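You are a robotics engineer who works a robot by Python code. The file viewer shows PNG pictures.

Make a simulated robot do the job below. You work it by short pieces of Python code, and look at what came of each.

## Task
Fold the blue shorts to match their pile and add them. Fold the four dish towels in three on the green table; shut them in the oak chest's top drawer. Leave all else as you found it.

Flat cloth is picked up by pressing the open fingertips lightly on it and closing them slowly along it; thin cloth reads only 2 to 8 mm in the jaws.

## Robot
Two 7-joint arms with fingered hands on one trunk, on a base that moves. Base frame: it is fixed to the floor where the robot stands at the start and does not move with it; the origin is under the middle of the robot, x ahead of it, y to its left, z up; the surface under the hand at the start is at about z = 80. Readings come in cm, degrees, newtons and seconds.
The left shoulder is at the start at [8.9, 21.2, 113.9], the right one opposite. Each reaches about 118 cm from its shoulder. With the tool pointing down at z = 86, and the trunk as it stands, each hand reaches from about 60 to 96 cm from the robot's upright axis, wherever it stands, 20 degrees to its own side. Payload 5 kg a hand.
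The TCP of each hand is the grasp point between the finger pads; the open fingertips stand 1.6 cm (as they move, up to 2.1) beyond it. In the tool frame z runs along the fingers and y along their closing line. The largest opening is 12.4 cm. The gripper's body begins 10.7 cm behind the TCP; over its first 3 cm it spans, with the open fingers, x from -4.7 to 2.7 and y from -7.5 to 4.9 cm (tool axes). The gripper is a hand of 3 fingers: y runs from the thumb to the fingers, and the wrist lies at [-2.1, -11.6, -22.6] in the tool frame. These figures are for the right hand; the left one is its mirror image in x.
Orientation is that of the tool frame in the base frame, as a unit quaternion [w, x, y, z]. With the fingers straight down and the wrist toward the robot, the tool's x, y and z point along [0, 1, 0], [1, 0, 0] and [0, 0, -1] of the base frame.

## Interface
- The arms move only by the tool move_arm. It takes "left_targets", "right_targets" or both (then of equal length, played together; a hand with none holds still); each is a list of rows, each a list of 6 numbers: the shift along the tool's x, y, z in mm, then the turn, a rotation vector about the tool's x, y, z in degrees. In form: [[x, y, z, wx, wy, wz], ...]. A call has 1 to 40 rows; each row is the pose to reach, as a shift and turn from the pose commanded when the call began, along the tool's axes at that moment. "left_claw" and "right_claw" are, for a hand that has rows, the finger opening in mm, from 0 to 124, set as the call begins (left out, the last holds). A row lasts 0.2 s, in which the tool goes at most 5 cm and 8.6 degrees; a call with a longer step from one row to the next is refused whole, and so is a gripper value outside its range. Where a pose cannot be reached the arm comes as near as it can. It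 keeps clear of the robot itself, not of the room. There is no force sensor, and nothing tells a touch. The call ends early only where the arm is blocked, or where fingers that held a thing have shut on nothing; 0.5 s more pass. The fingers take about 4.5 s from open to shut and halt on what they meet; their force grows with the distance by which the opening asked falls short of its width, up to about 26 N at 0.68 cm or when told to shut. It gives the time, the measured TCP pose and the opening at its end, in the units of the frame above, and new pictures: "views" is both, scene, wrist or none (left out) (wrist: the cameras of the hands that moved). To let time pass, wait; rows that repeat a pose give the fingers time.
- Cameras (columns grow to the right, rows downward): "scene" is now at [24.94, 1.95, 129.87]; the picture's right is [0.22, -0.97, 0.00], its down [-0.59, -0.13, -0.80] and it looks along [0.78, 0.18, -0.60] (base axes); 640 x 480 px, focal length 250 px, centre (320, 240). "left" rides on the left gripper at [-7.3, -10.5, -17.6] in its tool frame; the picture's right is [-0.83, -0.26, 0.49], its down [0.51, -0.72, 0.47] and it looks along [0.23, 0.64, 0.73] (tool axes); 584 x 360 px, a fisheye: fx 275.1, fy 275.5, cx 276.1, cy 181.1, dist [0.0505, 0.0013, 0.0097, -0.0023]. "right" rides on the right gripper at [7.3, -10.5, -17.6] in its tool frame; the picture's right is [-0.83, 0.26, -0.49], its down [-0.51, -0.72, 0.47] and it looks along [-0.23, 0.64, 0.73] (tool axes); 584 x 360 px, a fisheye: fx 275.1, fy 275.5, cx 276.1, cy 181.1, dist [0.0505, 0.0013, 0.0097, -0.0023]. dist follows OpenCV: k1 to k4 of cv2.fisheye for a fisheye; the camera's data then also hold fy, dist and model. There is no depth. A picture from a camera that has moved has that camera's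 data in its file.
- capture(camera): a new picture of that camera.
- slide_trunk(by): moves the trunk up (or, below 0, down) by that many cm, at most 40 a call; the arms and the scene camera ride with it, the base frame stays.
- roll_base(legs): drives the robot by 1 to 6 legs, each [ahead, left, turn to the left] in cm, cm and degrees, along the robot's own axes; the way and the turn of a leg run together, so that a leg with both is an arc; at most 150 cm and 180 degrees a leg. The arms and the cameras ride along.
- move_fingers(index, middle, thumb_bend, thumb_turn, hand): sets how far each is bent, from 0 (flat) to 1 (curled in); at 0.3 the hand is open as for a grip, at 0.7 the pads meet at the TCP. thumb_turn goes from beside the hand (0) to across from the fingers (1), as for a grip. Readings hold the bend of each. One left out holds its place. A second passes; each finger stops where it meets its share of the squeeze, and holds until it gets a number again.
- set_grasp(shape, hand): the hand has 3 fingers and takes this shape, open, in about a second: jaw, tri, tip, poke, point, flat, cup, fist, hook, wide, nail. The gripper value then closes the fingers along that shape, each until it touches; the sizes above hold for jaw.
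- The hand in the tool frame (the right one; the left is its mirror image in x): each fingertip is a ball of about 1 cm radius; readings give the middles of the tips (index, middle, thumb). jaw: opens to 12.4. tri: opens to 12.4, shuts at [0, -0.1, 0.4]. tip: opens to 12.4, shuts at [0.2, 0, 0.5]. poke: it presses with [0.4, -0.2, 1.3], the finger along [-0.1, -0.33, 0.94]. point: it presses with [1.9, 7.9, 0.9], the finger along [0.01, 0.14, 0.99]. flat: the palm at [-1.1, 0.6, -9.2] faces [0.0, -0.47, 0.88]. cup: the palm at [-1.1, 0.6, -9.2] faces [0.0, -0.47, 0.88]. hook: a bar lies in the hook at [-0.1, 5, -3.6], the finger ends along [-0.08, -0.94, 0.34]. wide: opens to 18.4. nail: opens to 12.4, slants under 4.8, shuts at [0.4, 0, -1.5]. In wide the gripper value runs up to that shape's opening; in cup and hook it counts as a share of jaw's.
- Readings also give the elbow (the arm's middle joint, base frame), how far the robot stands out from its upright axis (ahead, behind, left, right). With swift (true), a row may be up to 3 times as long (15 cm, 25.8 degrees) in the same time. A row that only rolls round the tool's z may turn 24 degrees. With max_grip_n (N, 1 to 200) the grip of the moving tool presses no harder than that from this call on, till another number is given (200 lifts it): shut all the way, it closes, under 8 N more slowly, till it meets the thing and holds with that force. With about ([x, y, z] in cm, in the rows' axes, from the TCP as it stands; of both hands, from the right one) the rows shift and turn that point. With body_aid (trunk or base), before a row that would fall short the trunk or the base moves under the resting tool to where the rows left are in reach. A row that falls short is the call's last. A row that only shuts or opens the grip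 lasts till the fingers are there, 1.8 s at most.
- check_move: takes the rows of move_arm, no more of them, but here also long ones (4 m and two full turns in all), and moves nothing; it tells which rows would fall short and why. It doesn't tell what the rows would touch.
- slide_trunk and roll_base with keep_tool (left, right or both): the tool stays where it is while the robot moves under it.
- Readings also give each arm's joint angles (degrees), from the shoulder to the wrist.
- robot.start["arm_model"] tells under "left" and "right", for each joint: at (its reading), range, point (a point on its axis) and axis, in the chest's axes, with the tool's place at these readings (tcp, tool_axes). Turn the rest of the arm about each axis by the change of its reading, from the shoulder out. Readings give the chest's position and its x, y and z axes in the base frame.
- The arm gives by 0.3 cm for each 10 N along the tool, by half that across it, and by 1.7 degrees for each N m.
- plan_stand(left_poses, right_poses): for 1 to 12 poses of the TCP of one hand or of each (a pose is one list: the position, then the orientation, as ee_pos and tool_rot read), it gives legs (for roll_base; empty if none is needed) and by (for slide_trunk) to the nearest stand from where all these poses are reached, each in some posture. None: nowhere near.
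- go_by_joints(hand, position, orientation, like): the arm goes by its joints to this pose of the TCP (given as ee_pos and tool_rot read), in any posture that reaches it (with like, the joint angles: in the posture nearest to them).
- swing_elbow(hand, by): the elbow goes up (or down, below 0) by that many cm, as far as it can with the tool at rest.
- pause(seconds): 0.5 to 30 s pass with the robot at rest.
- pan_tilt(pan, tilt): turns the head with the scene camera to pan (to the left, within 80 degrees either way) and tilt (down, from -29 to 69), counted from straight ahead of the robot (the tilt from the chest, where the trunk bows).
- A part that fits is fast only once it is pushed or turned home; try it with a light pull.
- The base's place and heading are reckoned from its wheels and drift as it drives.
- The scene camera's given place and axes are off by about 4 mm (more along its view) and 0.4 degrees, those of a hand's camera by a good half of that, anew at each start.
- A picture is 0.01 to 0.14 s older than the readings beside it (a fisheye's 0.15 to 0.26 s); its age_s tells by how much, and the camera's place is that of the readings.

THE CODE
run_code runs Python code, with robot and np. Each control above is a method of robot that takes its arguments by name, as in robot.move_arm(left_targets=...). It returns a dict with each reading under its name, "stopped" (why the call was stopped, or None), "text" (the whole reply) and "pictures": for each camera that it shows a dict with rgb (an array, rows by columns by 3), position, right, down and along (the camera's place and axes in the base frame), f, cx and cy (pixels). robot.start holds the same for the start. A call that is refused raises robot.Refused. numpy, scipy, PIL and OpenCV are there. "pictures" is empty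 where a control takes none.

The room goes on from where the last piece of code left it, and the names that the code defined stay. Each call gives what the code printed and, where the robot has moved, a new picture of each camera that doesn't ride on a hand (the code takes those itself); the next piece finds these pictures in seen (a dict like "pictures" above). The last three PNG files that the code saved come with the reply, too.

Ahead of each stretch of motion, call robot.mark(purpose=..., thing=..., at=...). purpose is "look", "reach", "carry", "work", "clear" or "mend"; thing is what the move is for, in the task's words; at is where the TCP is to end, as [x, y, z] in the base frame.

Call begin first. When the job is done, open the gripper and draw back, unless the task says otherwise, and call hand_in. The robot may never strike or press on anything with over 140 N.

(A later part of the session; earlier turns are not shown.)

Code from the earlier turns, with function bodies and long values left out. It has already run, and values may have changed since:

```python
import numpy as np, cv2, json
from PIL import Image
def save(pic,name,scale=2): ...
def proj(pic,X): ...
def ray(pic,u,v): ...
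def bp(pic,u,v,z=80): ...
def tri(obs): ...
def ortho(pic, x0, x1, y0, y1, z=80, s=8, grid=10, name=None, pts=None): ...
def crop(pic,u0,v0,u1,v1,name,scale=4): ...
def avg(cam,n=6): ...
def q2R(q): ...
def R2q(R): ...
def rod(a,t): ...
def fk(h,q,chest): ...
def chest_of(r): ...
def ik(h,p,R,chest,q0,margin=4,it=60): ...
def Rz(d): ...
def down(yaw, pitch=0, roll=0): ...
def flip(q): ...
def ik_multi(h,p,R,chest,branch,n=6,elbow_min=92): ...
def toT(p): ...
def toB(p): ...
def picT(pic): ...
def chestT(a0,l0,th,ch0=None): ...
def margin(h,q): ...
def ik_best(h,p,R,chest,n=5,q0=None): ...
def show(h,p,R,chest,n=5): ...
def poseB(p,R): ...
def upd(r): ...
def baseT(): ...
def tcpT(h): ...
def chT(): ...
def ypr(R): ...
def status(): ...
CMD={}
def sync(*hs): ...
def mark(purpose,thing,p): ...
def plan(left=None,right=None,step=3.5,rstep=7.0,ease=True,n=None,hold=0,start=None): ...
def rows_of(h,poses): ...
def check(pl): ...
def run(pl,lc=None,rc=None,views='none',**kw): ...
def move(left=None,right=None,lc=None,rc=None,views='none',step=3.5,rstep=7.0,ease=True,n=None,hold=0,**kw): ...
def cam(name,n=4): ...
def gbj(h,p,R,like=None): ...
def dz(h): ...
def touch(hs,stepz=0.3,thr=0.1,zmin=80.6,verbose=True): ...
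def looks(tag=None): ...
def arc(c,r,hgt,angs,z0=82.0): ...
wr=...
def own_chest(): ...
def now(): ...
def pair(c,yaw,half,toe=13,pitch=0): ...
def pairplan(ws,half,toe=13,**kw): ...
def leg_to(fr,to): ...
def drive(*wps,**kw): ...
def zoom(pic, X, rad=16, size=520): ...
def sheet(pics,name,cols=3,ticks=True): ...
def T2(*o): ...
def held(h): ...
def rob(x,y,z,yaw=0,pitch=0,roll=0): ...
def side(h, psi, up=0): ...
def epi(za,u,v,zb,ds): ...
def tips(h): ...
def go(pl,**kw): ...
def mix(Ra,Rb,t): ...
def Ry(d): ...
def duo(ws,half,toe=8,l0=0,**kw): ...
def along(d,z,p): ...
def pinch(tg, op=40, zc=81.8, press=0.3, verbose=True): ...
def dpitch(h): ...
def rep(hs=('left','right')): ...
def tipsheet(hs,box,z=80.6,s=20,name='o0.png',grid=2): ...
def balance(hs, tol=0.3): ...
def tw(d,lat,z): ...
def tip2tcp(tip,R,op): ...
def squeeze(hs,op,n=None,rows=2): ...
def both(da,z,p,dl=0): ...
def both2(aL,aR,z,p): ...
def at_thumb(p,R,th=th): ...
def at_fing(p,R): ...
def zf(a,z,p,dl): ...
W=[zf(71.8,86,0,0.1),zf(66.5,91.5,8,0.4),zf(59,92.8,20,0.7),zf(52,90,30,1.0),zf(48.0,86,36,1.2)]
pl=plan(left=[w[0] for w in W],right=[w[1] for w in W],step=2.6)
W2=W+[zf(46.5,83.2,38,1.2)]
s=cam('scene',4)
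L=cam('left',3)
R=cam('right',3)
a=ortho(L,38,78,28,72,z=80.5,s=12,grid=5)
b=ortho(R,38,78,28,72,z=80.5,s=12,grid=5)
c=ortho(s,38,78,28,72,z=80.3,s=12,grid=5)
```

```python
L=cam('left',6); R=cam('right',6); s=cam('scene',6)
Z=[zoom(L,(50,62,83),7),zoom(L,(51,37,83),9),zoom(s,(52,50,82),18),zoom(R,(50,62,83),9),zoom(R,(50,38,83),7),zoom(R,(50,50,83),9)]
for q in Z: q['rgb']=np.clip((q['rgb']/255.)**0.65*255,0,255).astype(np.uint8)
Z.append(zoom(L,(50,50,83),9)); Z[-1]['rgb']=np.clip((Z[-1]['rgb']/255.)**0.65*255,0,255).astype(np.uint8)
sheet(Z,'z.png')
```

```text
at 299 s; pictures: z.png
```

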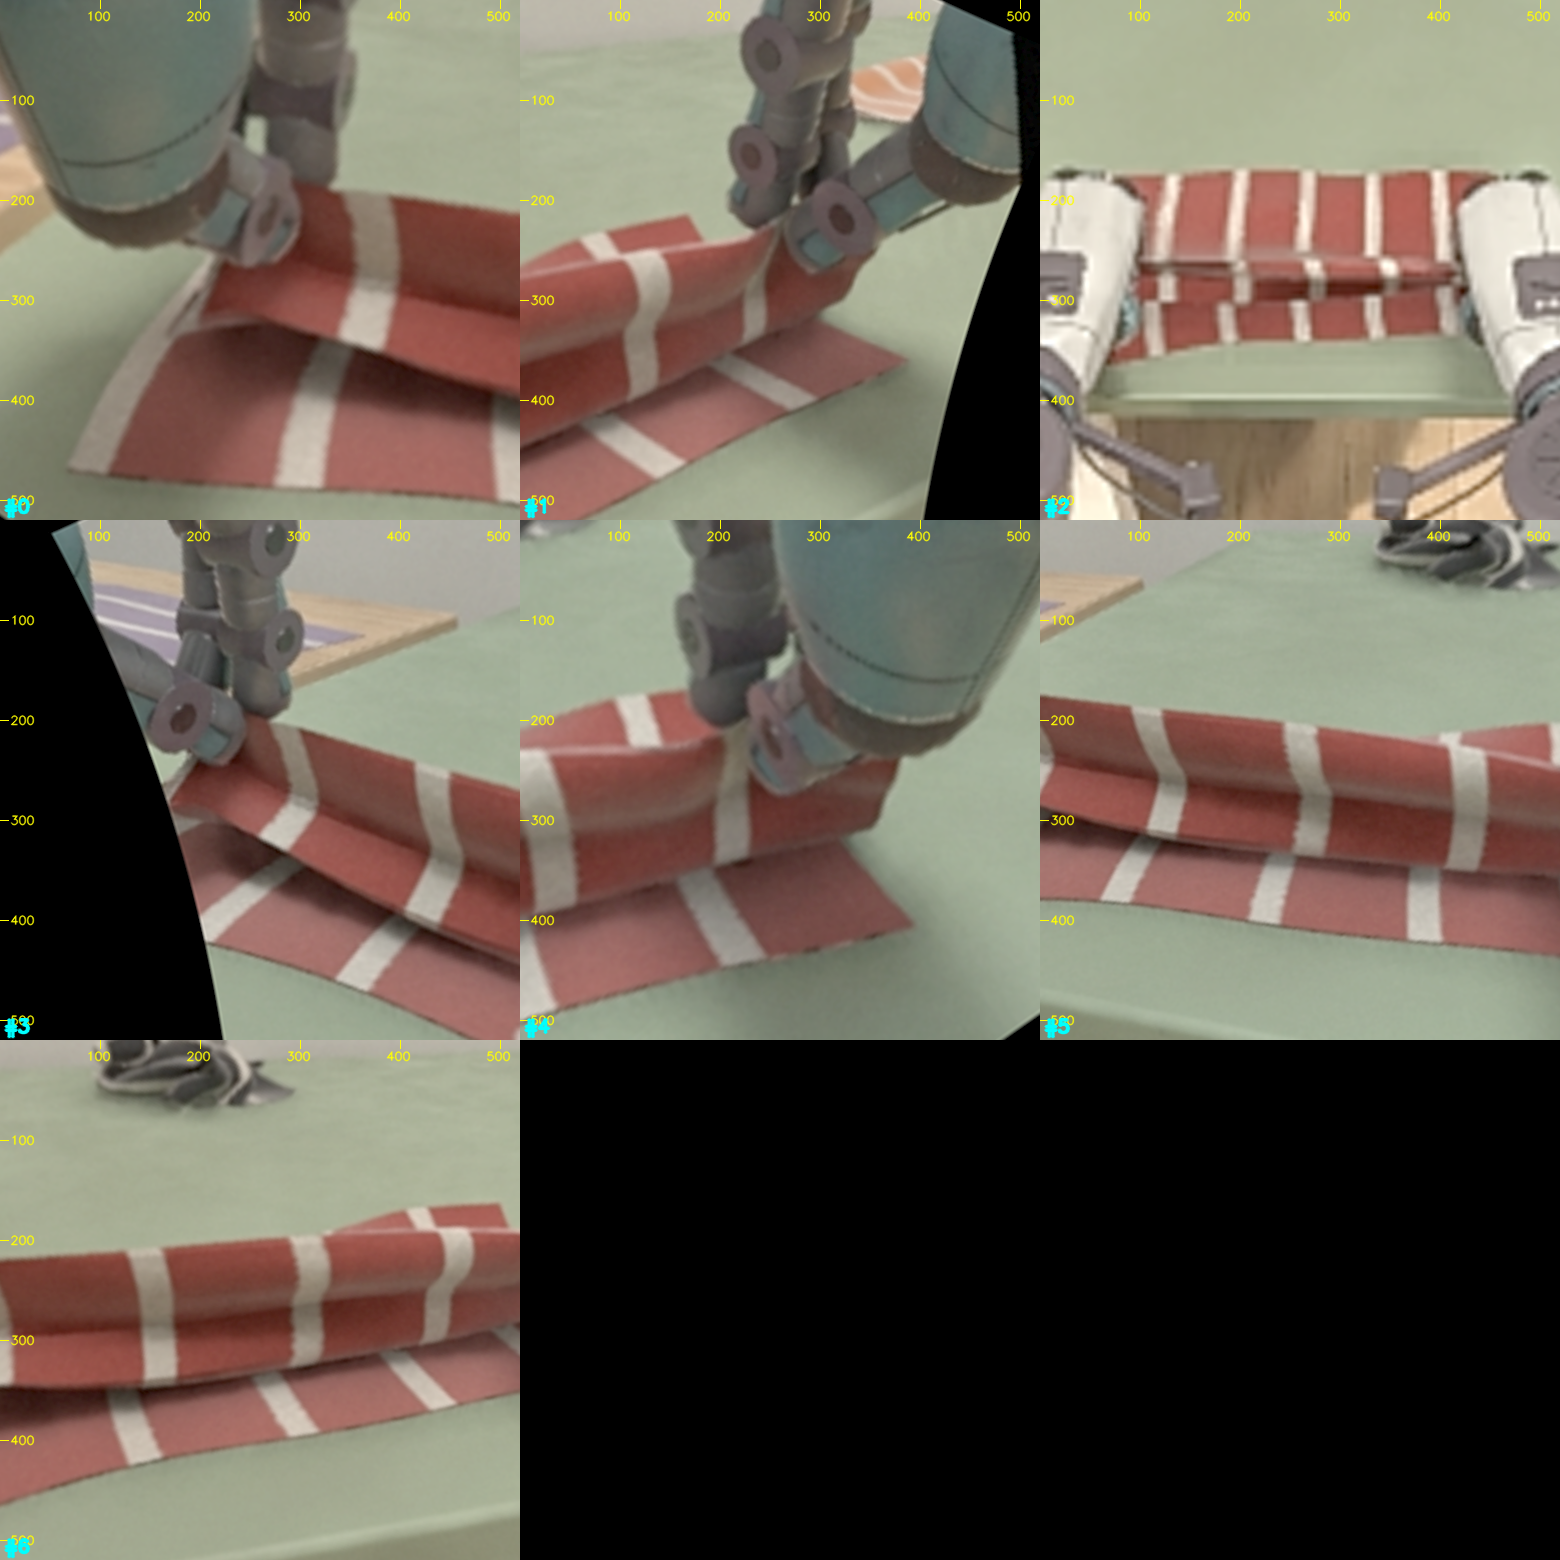

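```python
for o in [((5,107,188),(6,146,209)),((5,137,255),(6,160,290)),((5,122,312),(6,158,345)),((5,78,378),(6,146,424)),
          ((5,260,203),(6,308,198)),((5,275,275),(6,312,275)),((5,272,332),(6,308,330)),((5,226,400),(6,303,393)),
          ((5,430,223),(6,455,190)),((5,428,295),(6,440,255)),((5,426,348),(6,436,302)),((5,386,420),(6,444,366))]:
    T2(*o)
print(bp(Z[0],68,468,80.3),bp(Z[4],394,404,80.3),bp(Z[0],185,300,80.5),bp(Z[1],168,214,81))
```

```text
[46.9 53.9 86.5] [[0.0, -0.9], [0.1, 1.0]]
[47.9 53.6 83.6] [[-0.6, 5.0], [-0.6, -5.3]]
[46.9 53.9 82.1] [[-0.1, 1.1], [-0.2, -1.2]]
[44.8 54.5 81. ] [[-0.1, 0.9], [-0.1, -0.9]]
[47.  49.3 86.5] [[-0.0, 0.5], [-0.1, -0.5]]
[47.5 48.9 83.8] [[-0.5, 4.3], [-0.5, -4.2]]
[47.5 49.  81.7] [[-0.4, 3.2], [-0.5, -3.1]]
[45.  49.8 80.9] [[0.2, -2.2], [0.4, 2.2]]
[47.2 44.5 86.2] [[-0.1, 1.5], [-0.1, -1.3]]
[48.  44.3 83.6] [[-0.0, 0.3], [-0.0, -0.2]]
[48.1 44.2 81.6] [[0.1, -0.8], [0.1, 0.7]]
[45.3 45.1 81. ] [[0.2, -3.2], [0.7, 2.9]]
[43.5328437  64.49255664 80.3       ] [46.26169874 35.63969945 80.3       ] [51.43621146 64.88676189 80.5       ] [62.30751475 33.42442368 81.        ]
at 299 s; pictures: none, as the robot has not moved
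```

```python
pl=plan(left=[((45.8,61.5,84.5),down(-2,36)),((44.6,61.5,83.2),down(-2,36))],right=[((46.4,38.3,84.7),down(2,36)),((45.5,38.3,83.4),down(2,36))],step=1.5)
print(go(pl)); print(held('left'),held('right')); rep()
s=cam('scene',4); L=cam('left',4); R=cam('right',4)
a=ortho(L,38,78,28,72,z=80.5,s=12,grid=5); b=ortho(R,38,78,28,72,z=80.5,s=12,grid=5); c=ortho(s,38,78,28,72,z=80.3,s=12,grid=5)
Image.fromarray(np.hstack([a,b,c])).save('o1.png'); wr(L,R,'w0.png')
```

```text
True
1.49 1.84
    left z 83.14 dz -0.06 dpitch -0.10 w 0.08 tips y,z [(0.78, 0.57), (0.33, 0.24), (-0.93, 0.19)]
    right z 83.43 dz 0.03 dpitch 0.11 w 0.00 tips y,z [(0.58, 0.54), (0.68, 0.57), (-1.21, 0.42)]
at 300 s; pictures: scene, o1.png, w0.png
```

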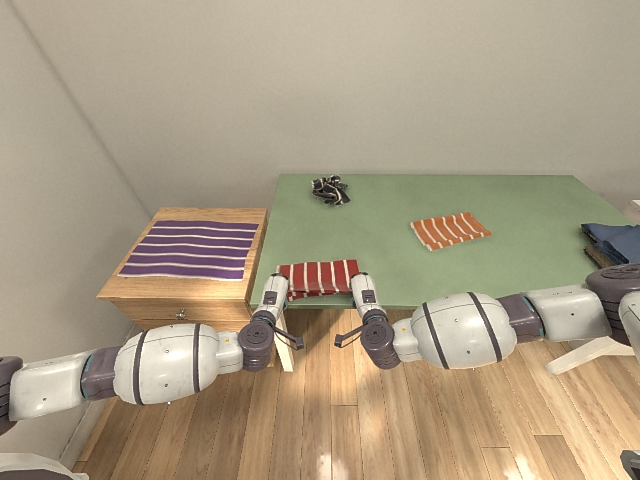

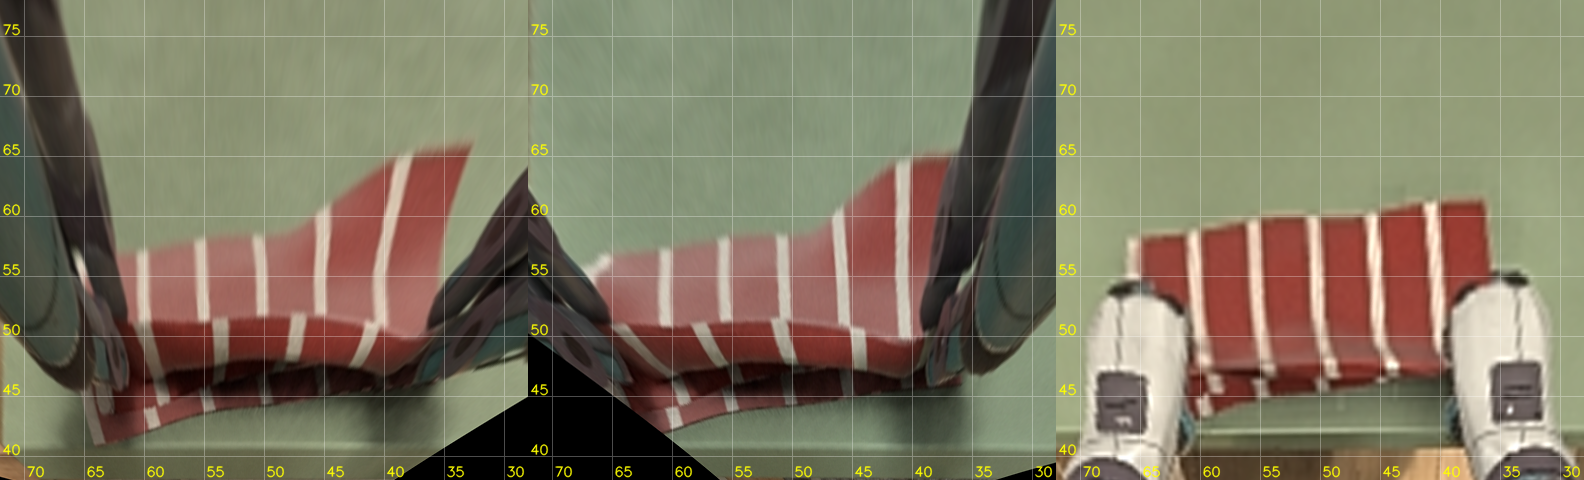

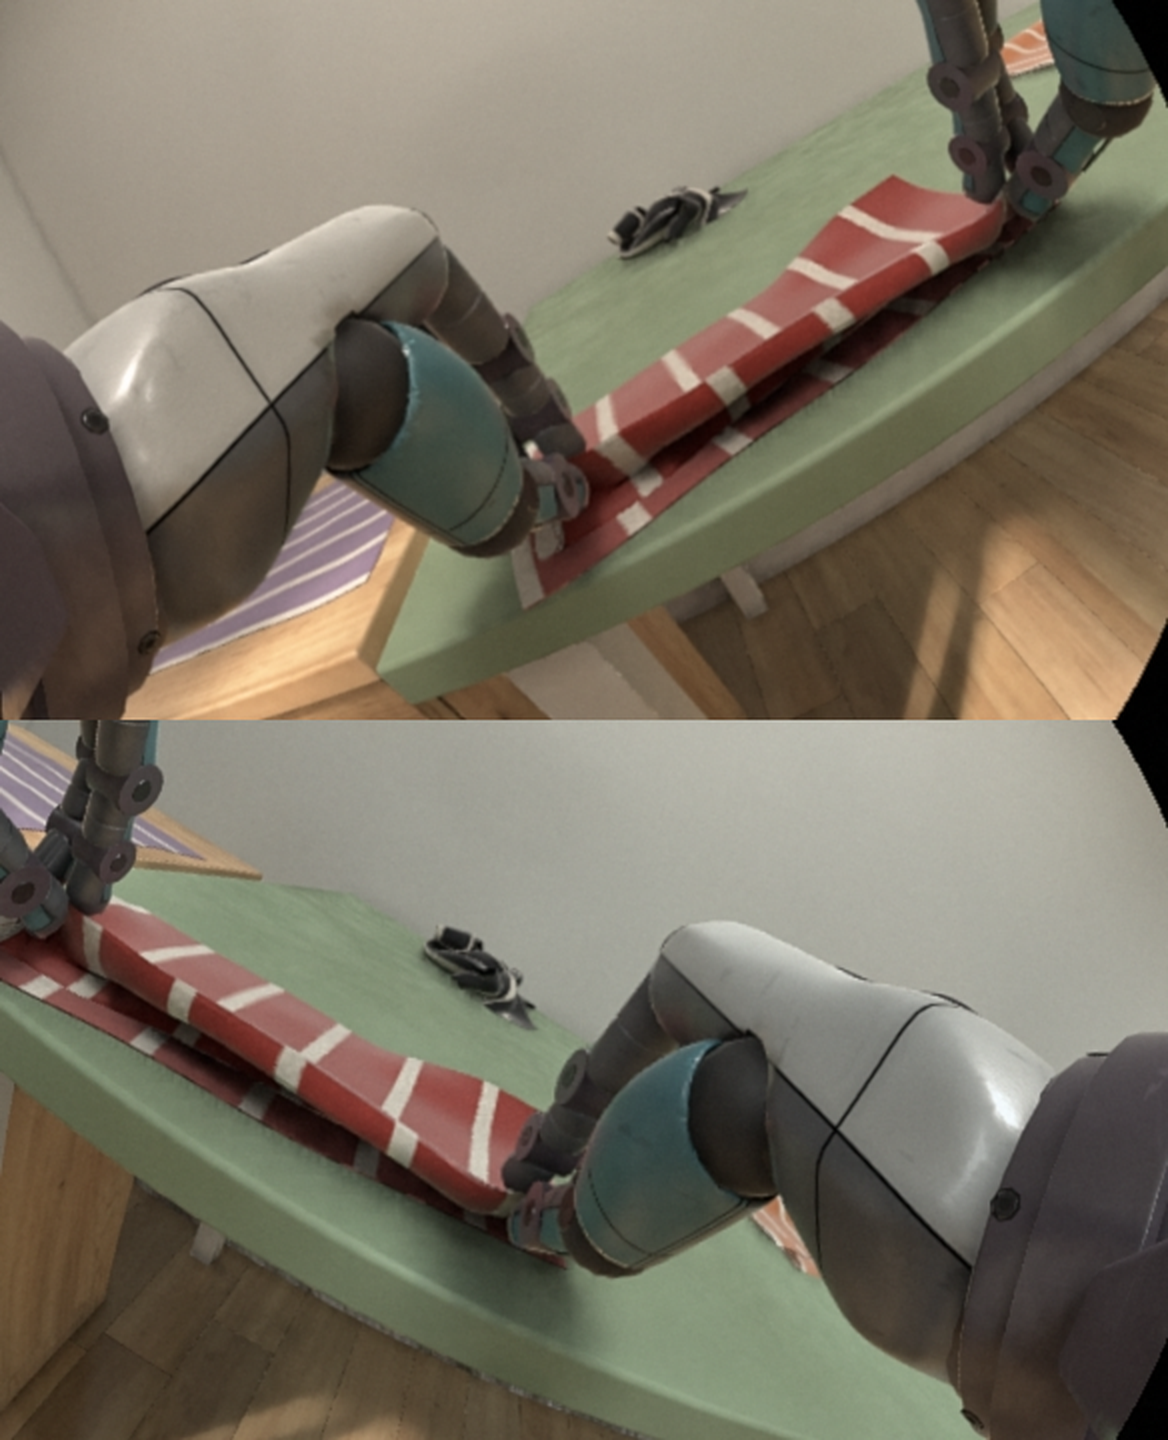

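```python
def zf(a,z,p,dl=1.2): return (np.array([a,60.3+dl,z]),down(-2,p)),(np.array([a+0.2,37.0+dl,z+0.2]),down(2,p))
def zgo(ws,**kw):
    W=[zf(*w) for w in ws]; return go(plan(left=[w[0] for w in W],right=[w[1] for w in W],**kw))
def look3(a0,a1,l0,l1,z=80.5,s_=12):
    global s,L,R
    s=cam('scene',4); L=cam('left',4); R=cam('right',4)
    Image.fromarray(np.hstack([ortho(q,a0,a1,l0,l1,z=z,s=s_,grid=5) for q in (L,R,s)])).save('o1.png'); wr(L,R,'w0.png')
mark('mend','red dish towel',(70,61.5,96))
print(zgo([(48,89,25),(57,95,12),(65,96.5,5),(70.5,96,3)],step=2.6)); print(held('left'),held('right'))
look3(38,78,28,72)
```

```text
dev right [0.11 0.25 0.09]
True
1.29 1.76
at 304 s; pictures: scene, o1.png, w0.png
```

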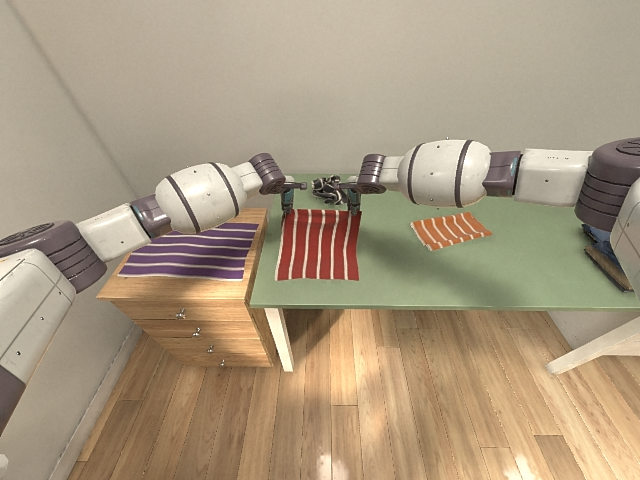

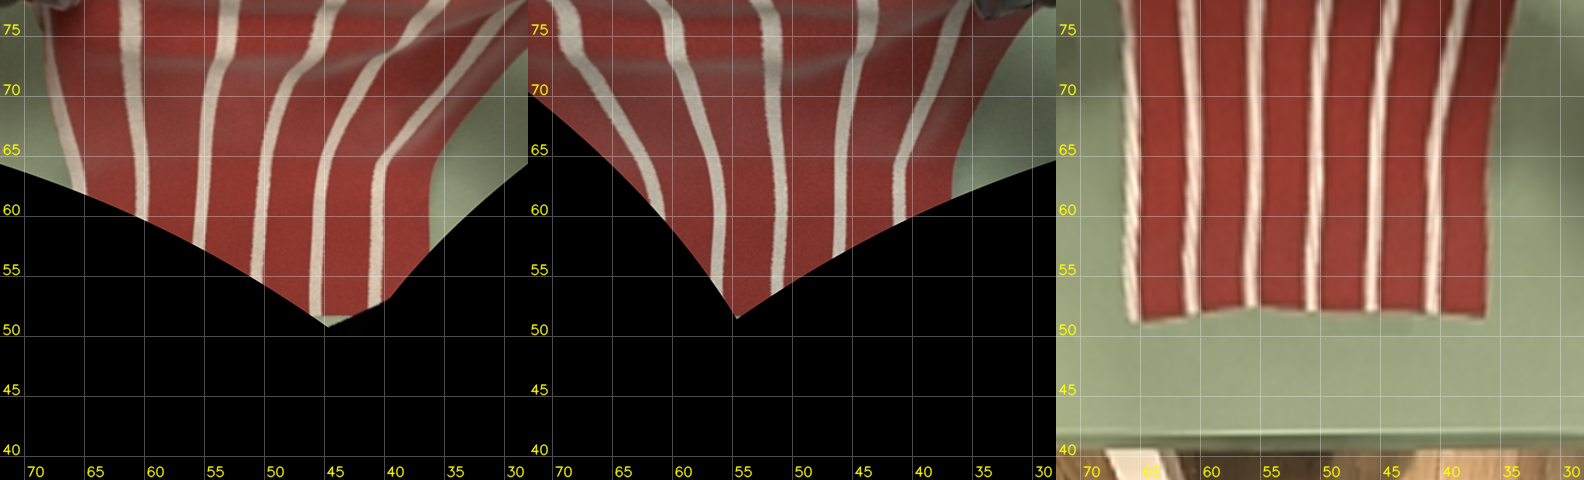

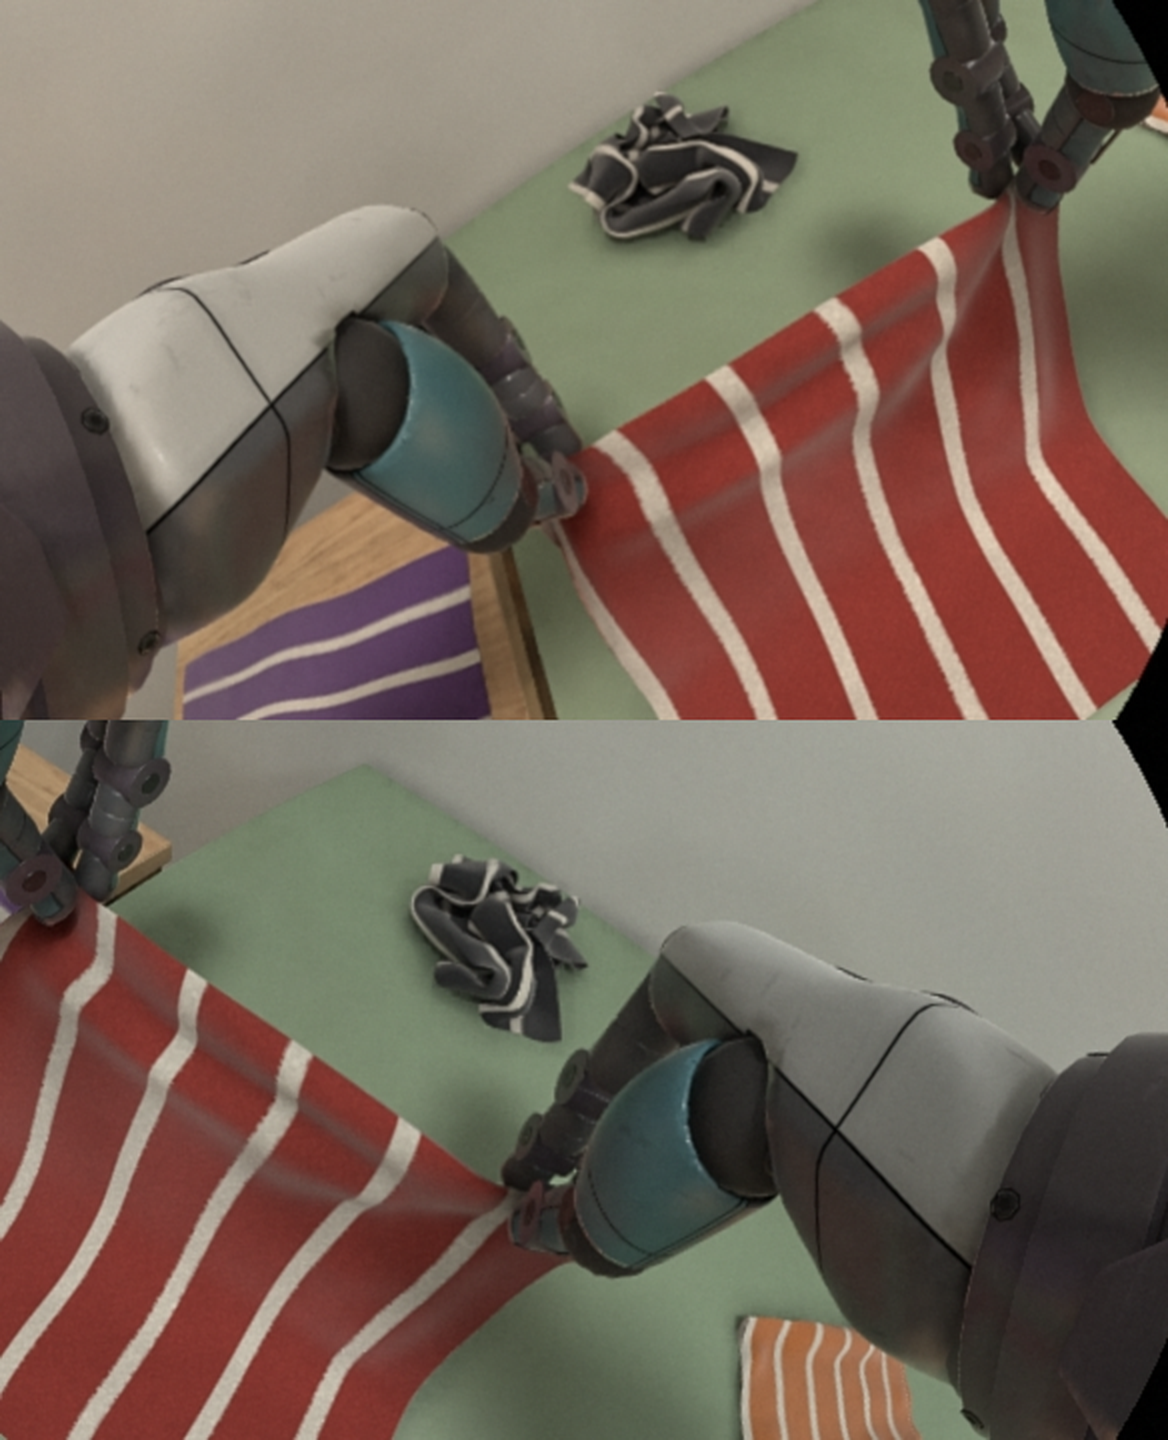

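```python
mark('work','red dish towel',(57,62.6,91))
print(zgo([(66.3,95.3,6,1.8),(61.5,93.8,14,2.2),(57,91,24,2.3)],step=2.0)); print(held('left'),held('right'))
look3(38,78,28,72)
```

```text
True
1.28 1.76
at 307 s; pictures: scene, o1.png, w0.png
```

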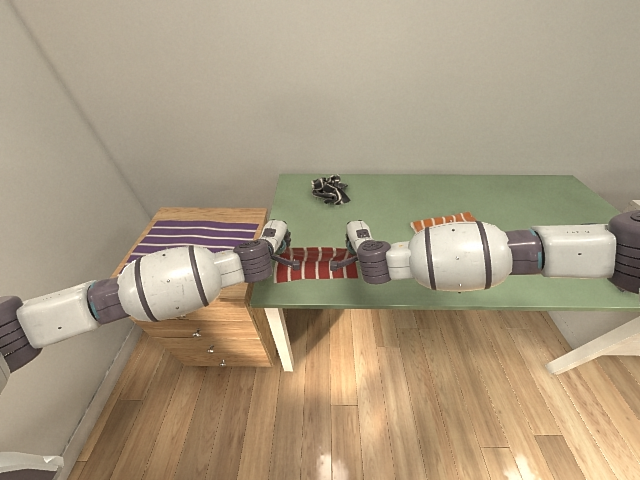

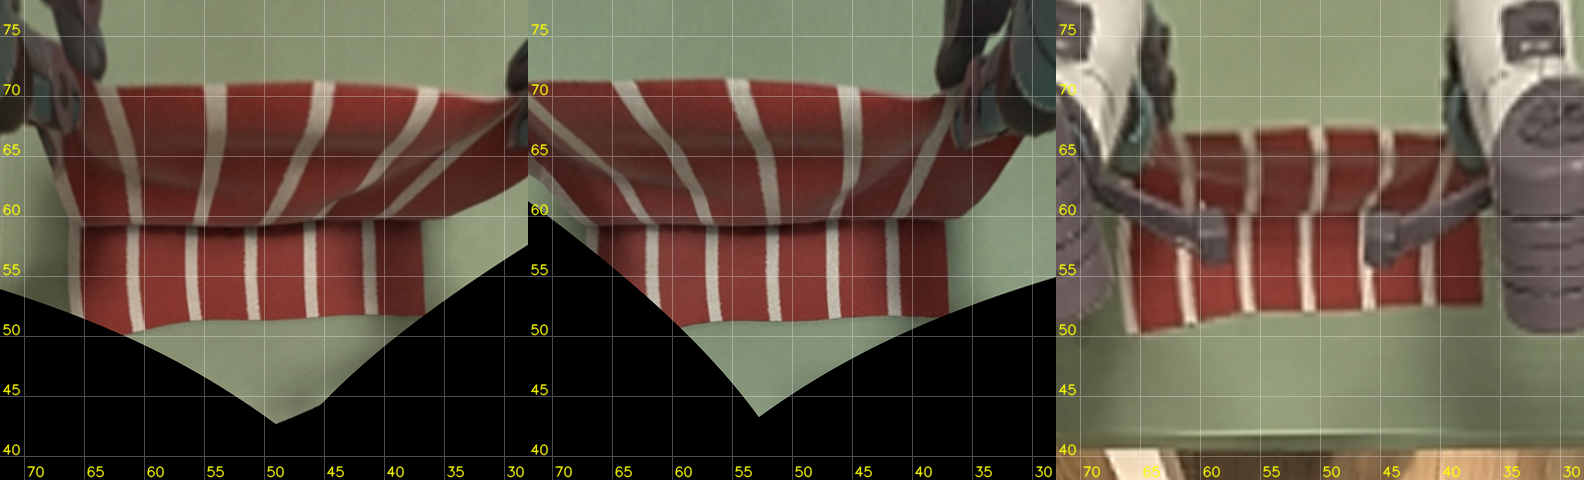

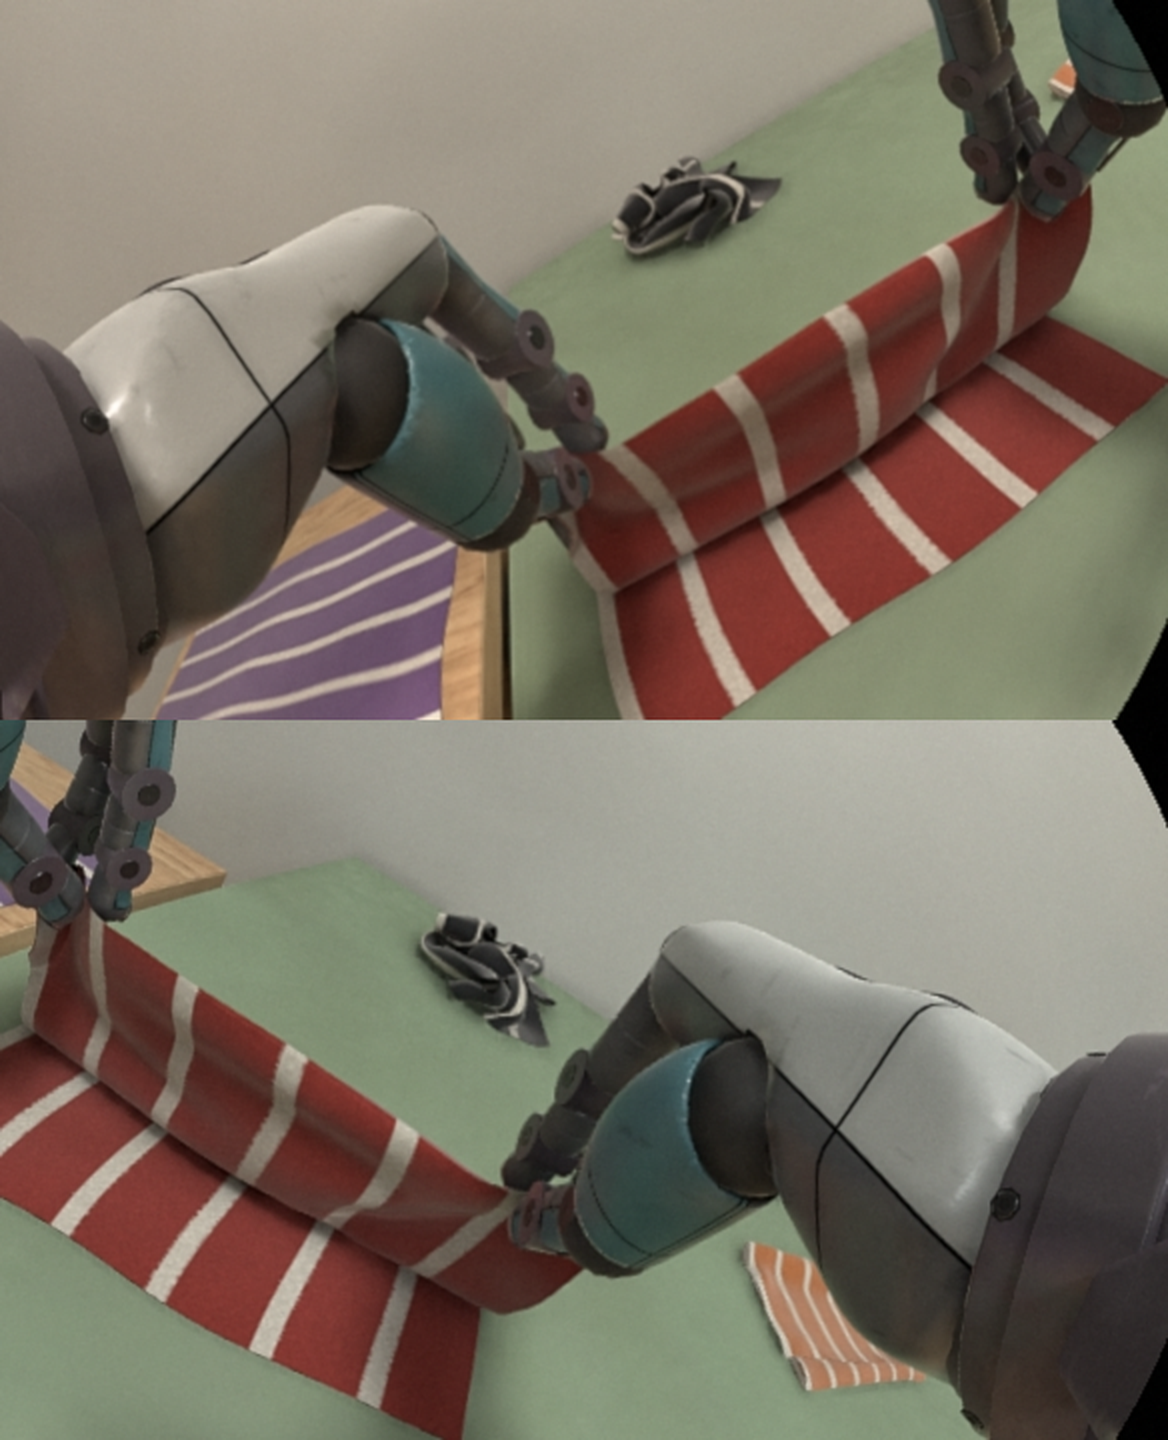

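```python
print(zgo([(61.5,95.5,14,2.3),(66.8,95.2,8,2.3)],step=2.2))
print(zgo([(62.5,91.2,18,2.3),(58.3,87.2,28,2.3)],step=2.0)); print(held('left'),held('right'))
look3(38,78,28,72)
```

```text
True
True
1.4 1.67
at 311 s; pictures: scene, o1.png, w0.png
```

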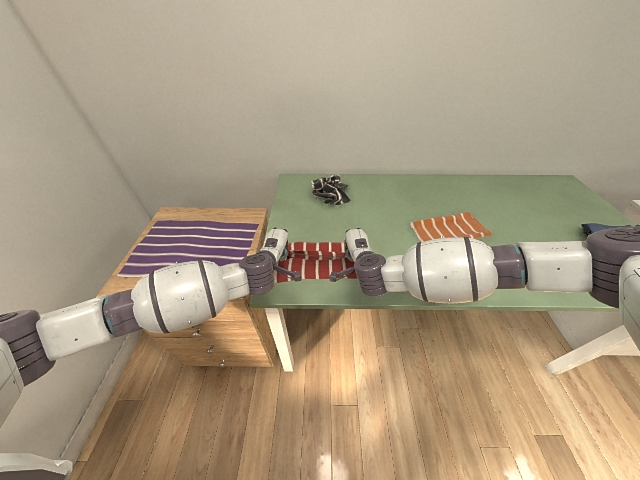

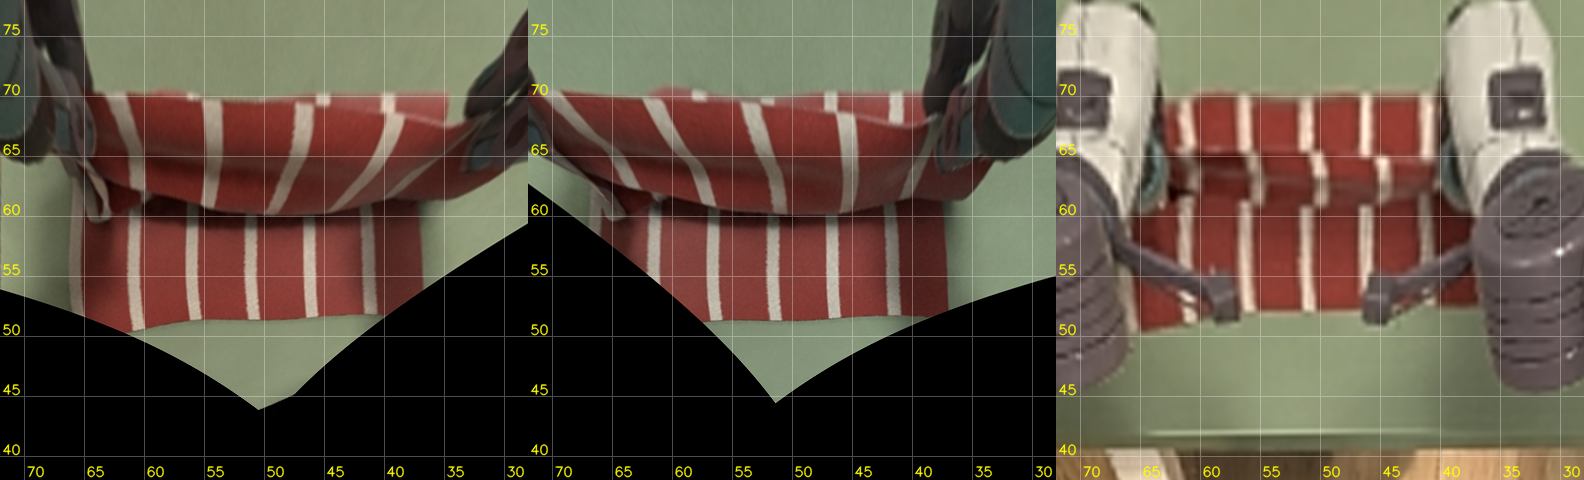

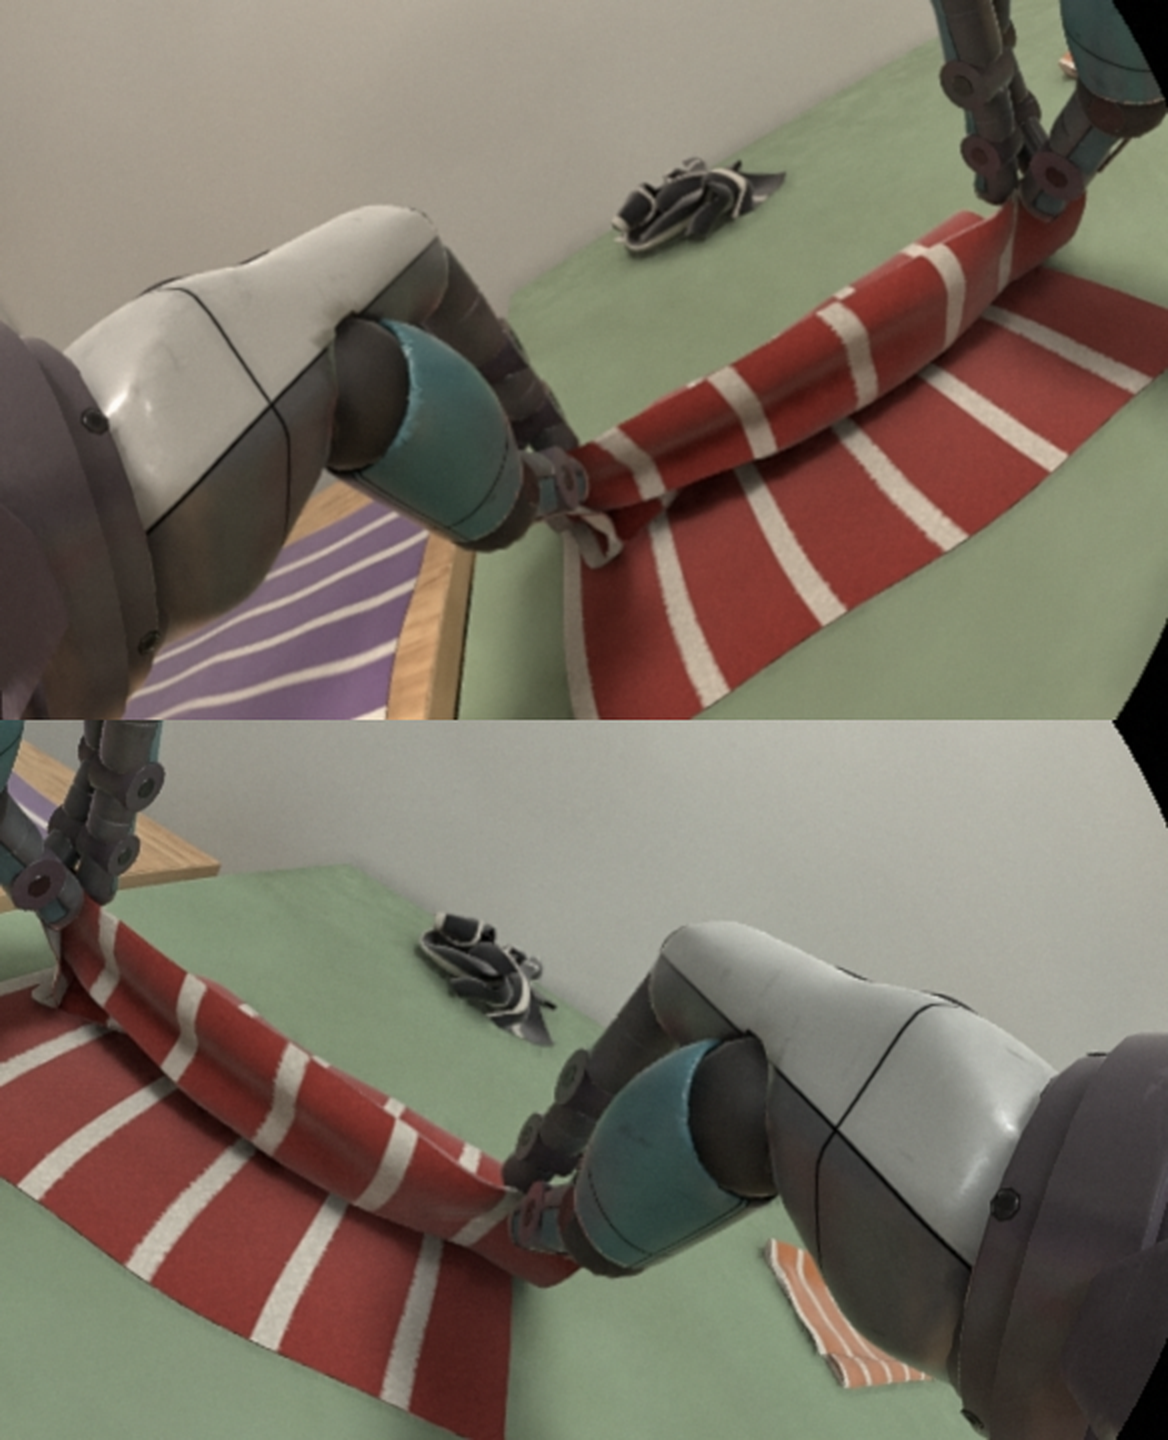

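```python
pl=plan(left=[((54.0,62.7,85.4),down(-2,34)),((50.8,62.7,83.5),down(-2,36))],right=[((55,39.3,85.4),down(2,34)),((52.3,39.3,83.6),down(2,36))],step=1.6)
print(go(pl)); print(held('left'),held('right'))
look3(38,78,28,72)
```

```text
True
1.36 1.67
at 313 s; pictures: scene, o1.png, w0.png
```

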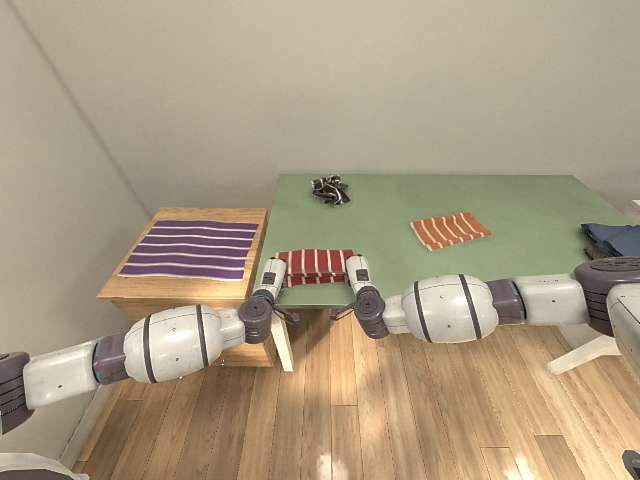

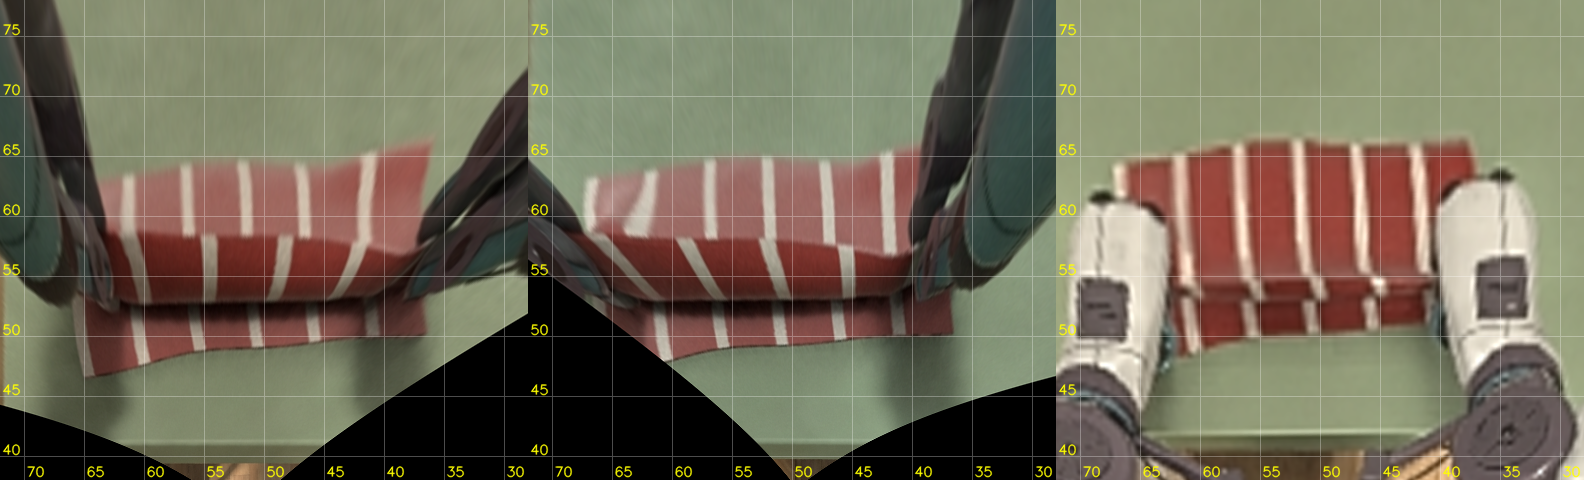

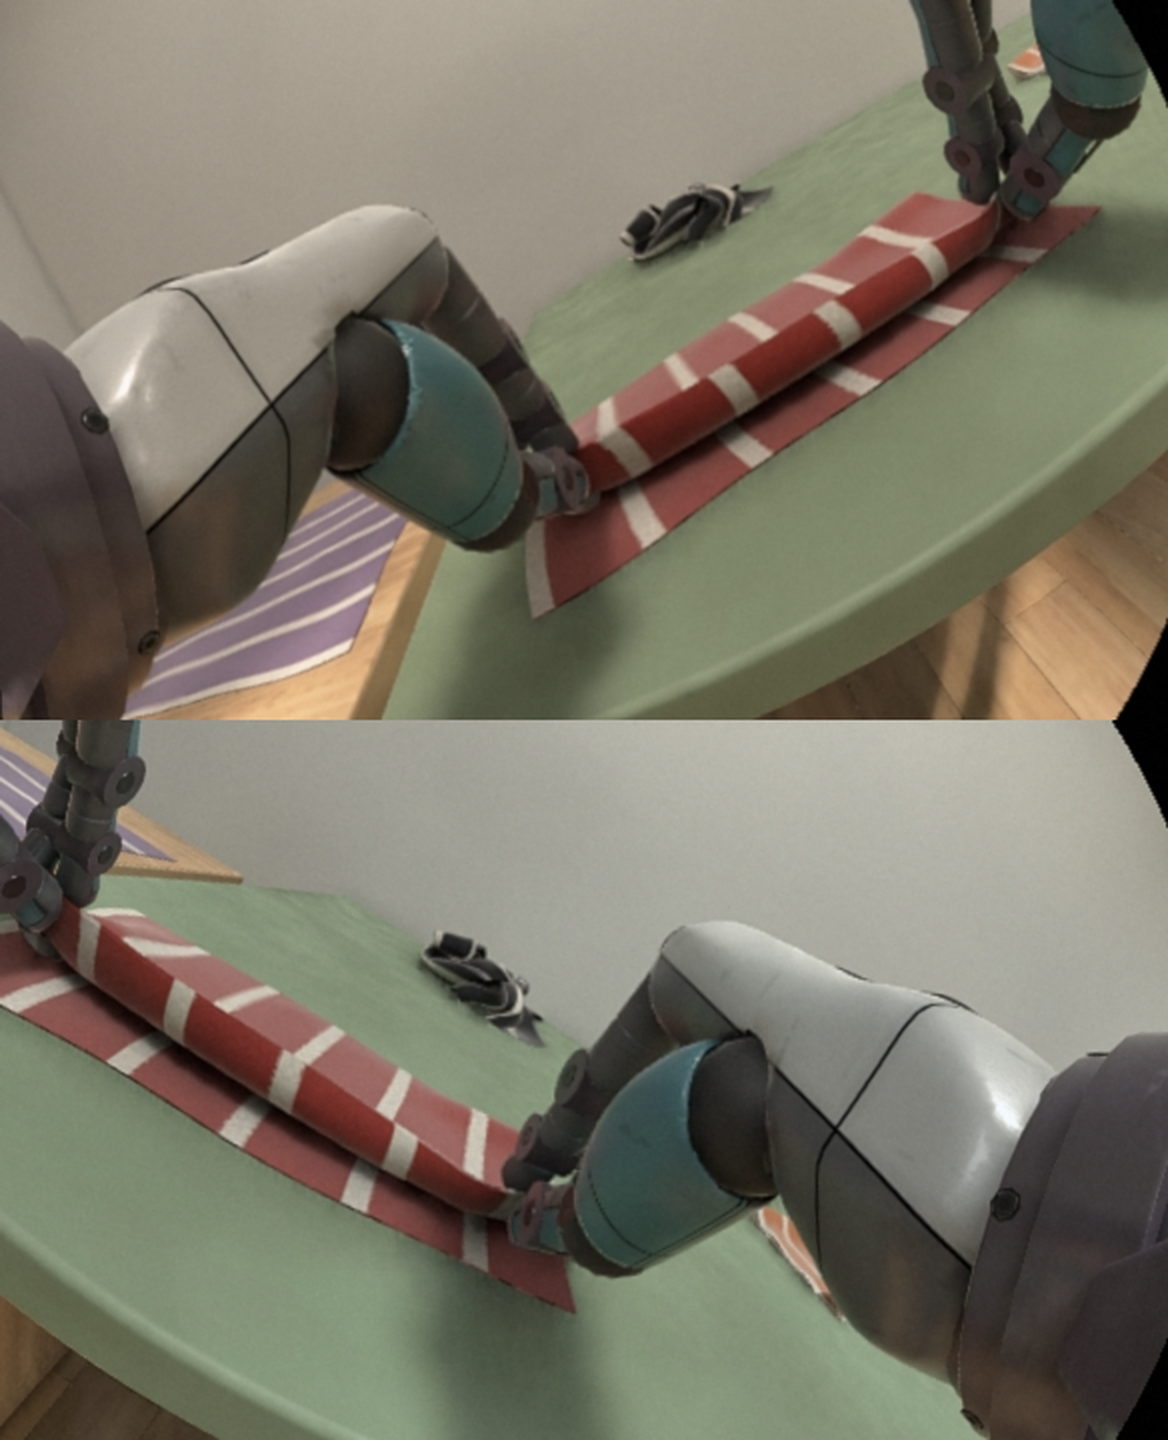

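```python
mark('clear','red dish towel',(48,62,95))
squeeze(('left','right'),22,rows=1)
sync()
pL,RL=CMD['left']; pR,RR=CMD['right']
print(go(plan(left=[(pL-RL[:,2]*4,RL),(pL+[0,0,13],down(-2,12))],right=[(pR-RR[:,2]*4,RR),(pR+[0,0,13],down(2,12))],step=2.5),lc=35,rc=35))
look3(38,78,28,72,z=80.7,s_=13)
```

```text
True
at 317 s; pictures: scene, o1.png, w0.png
```

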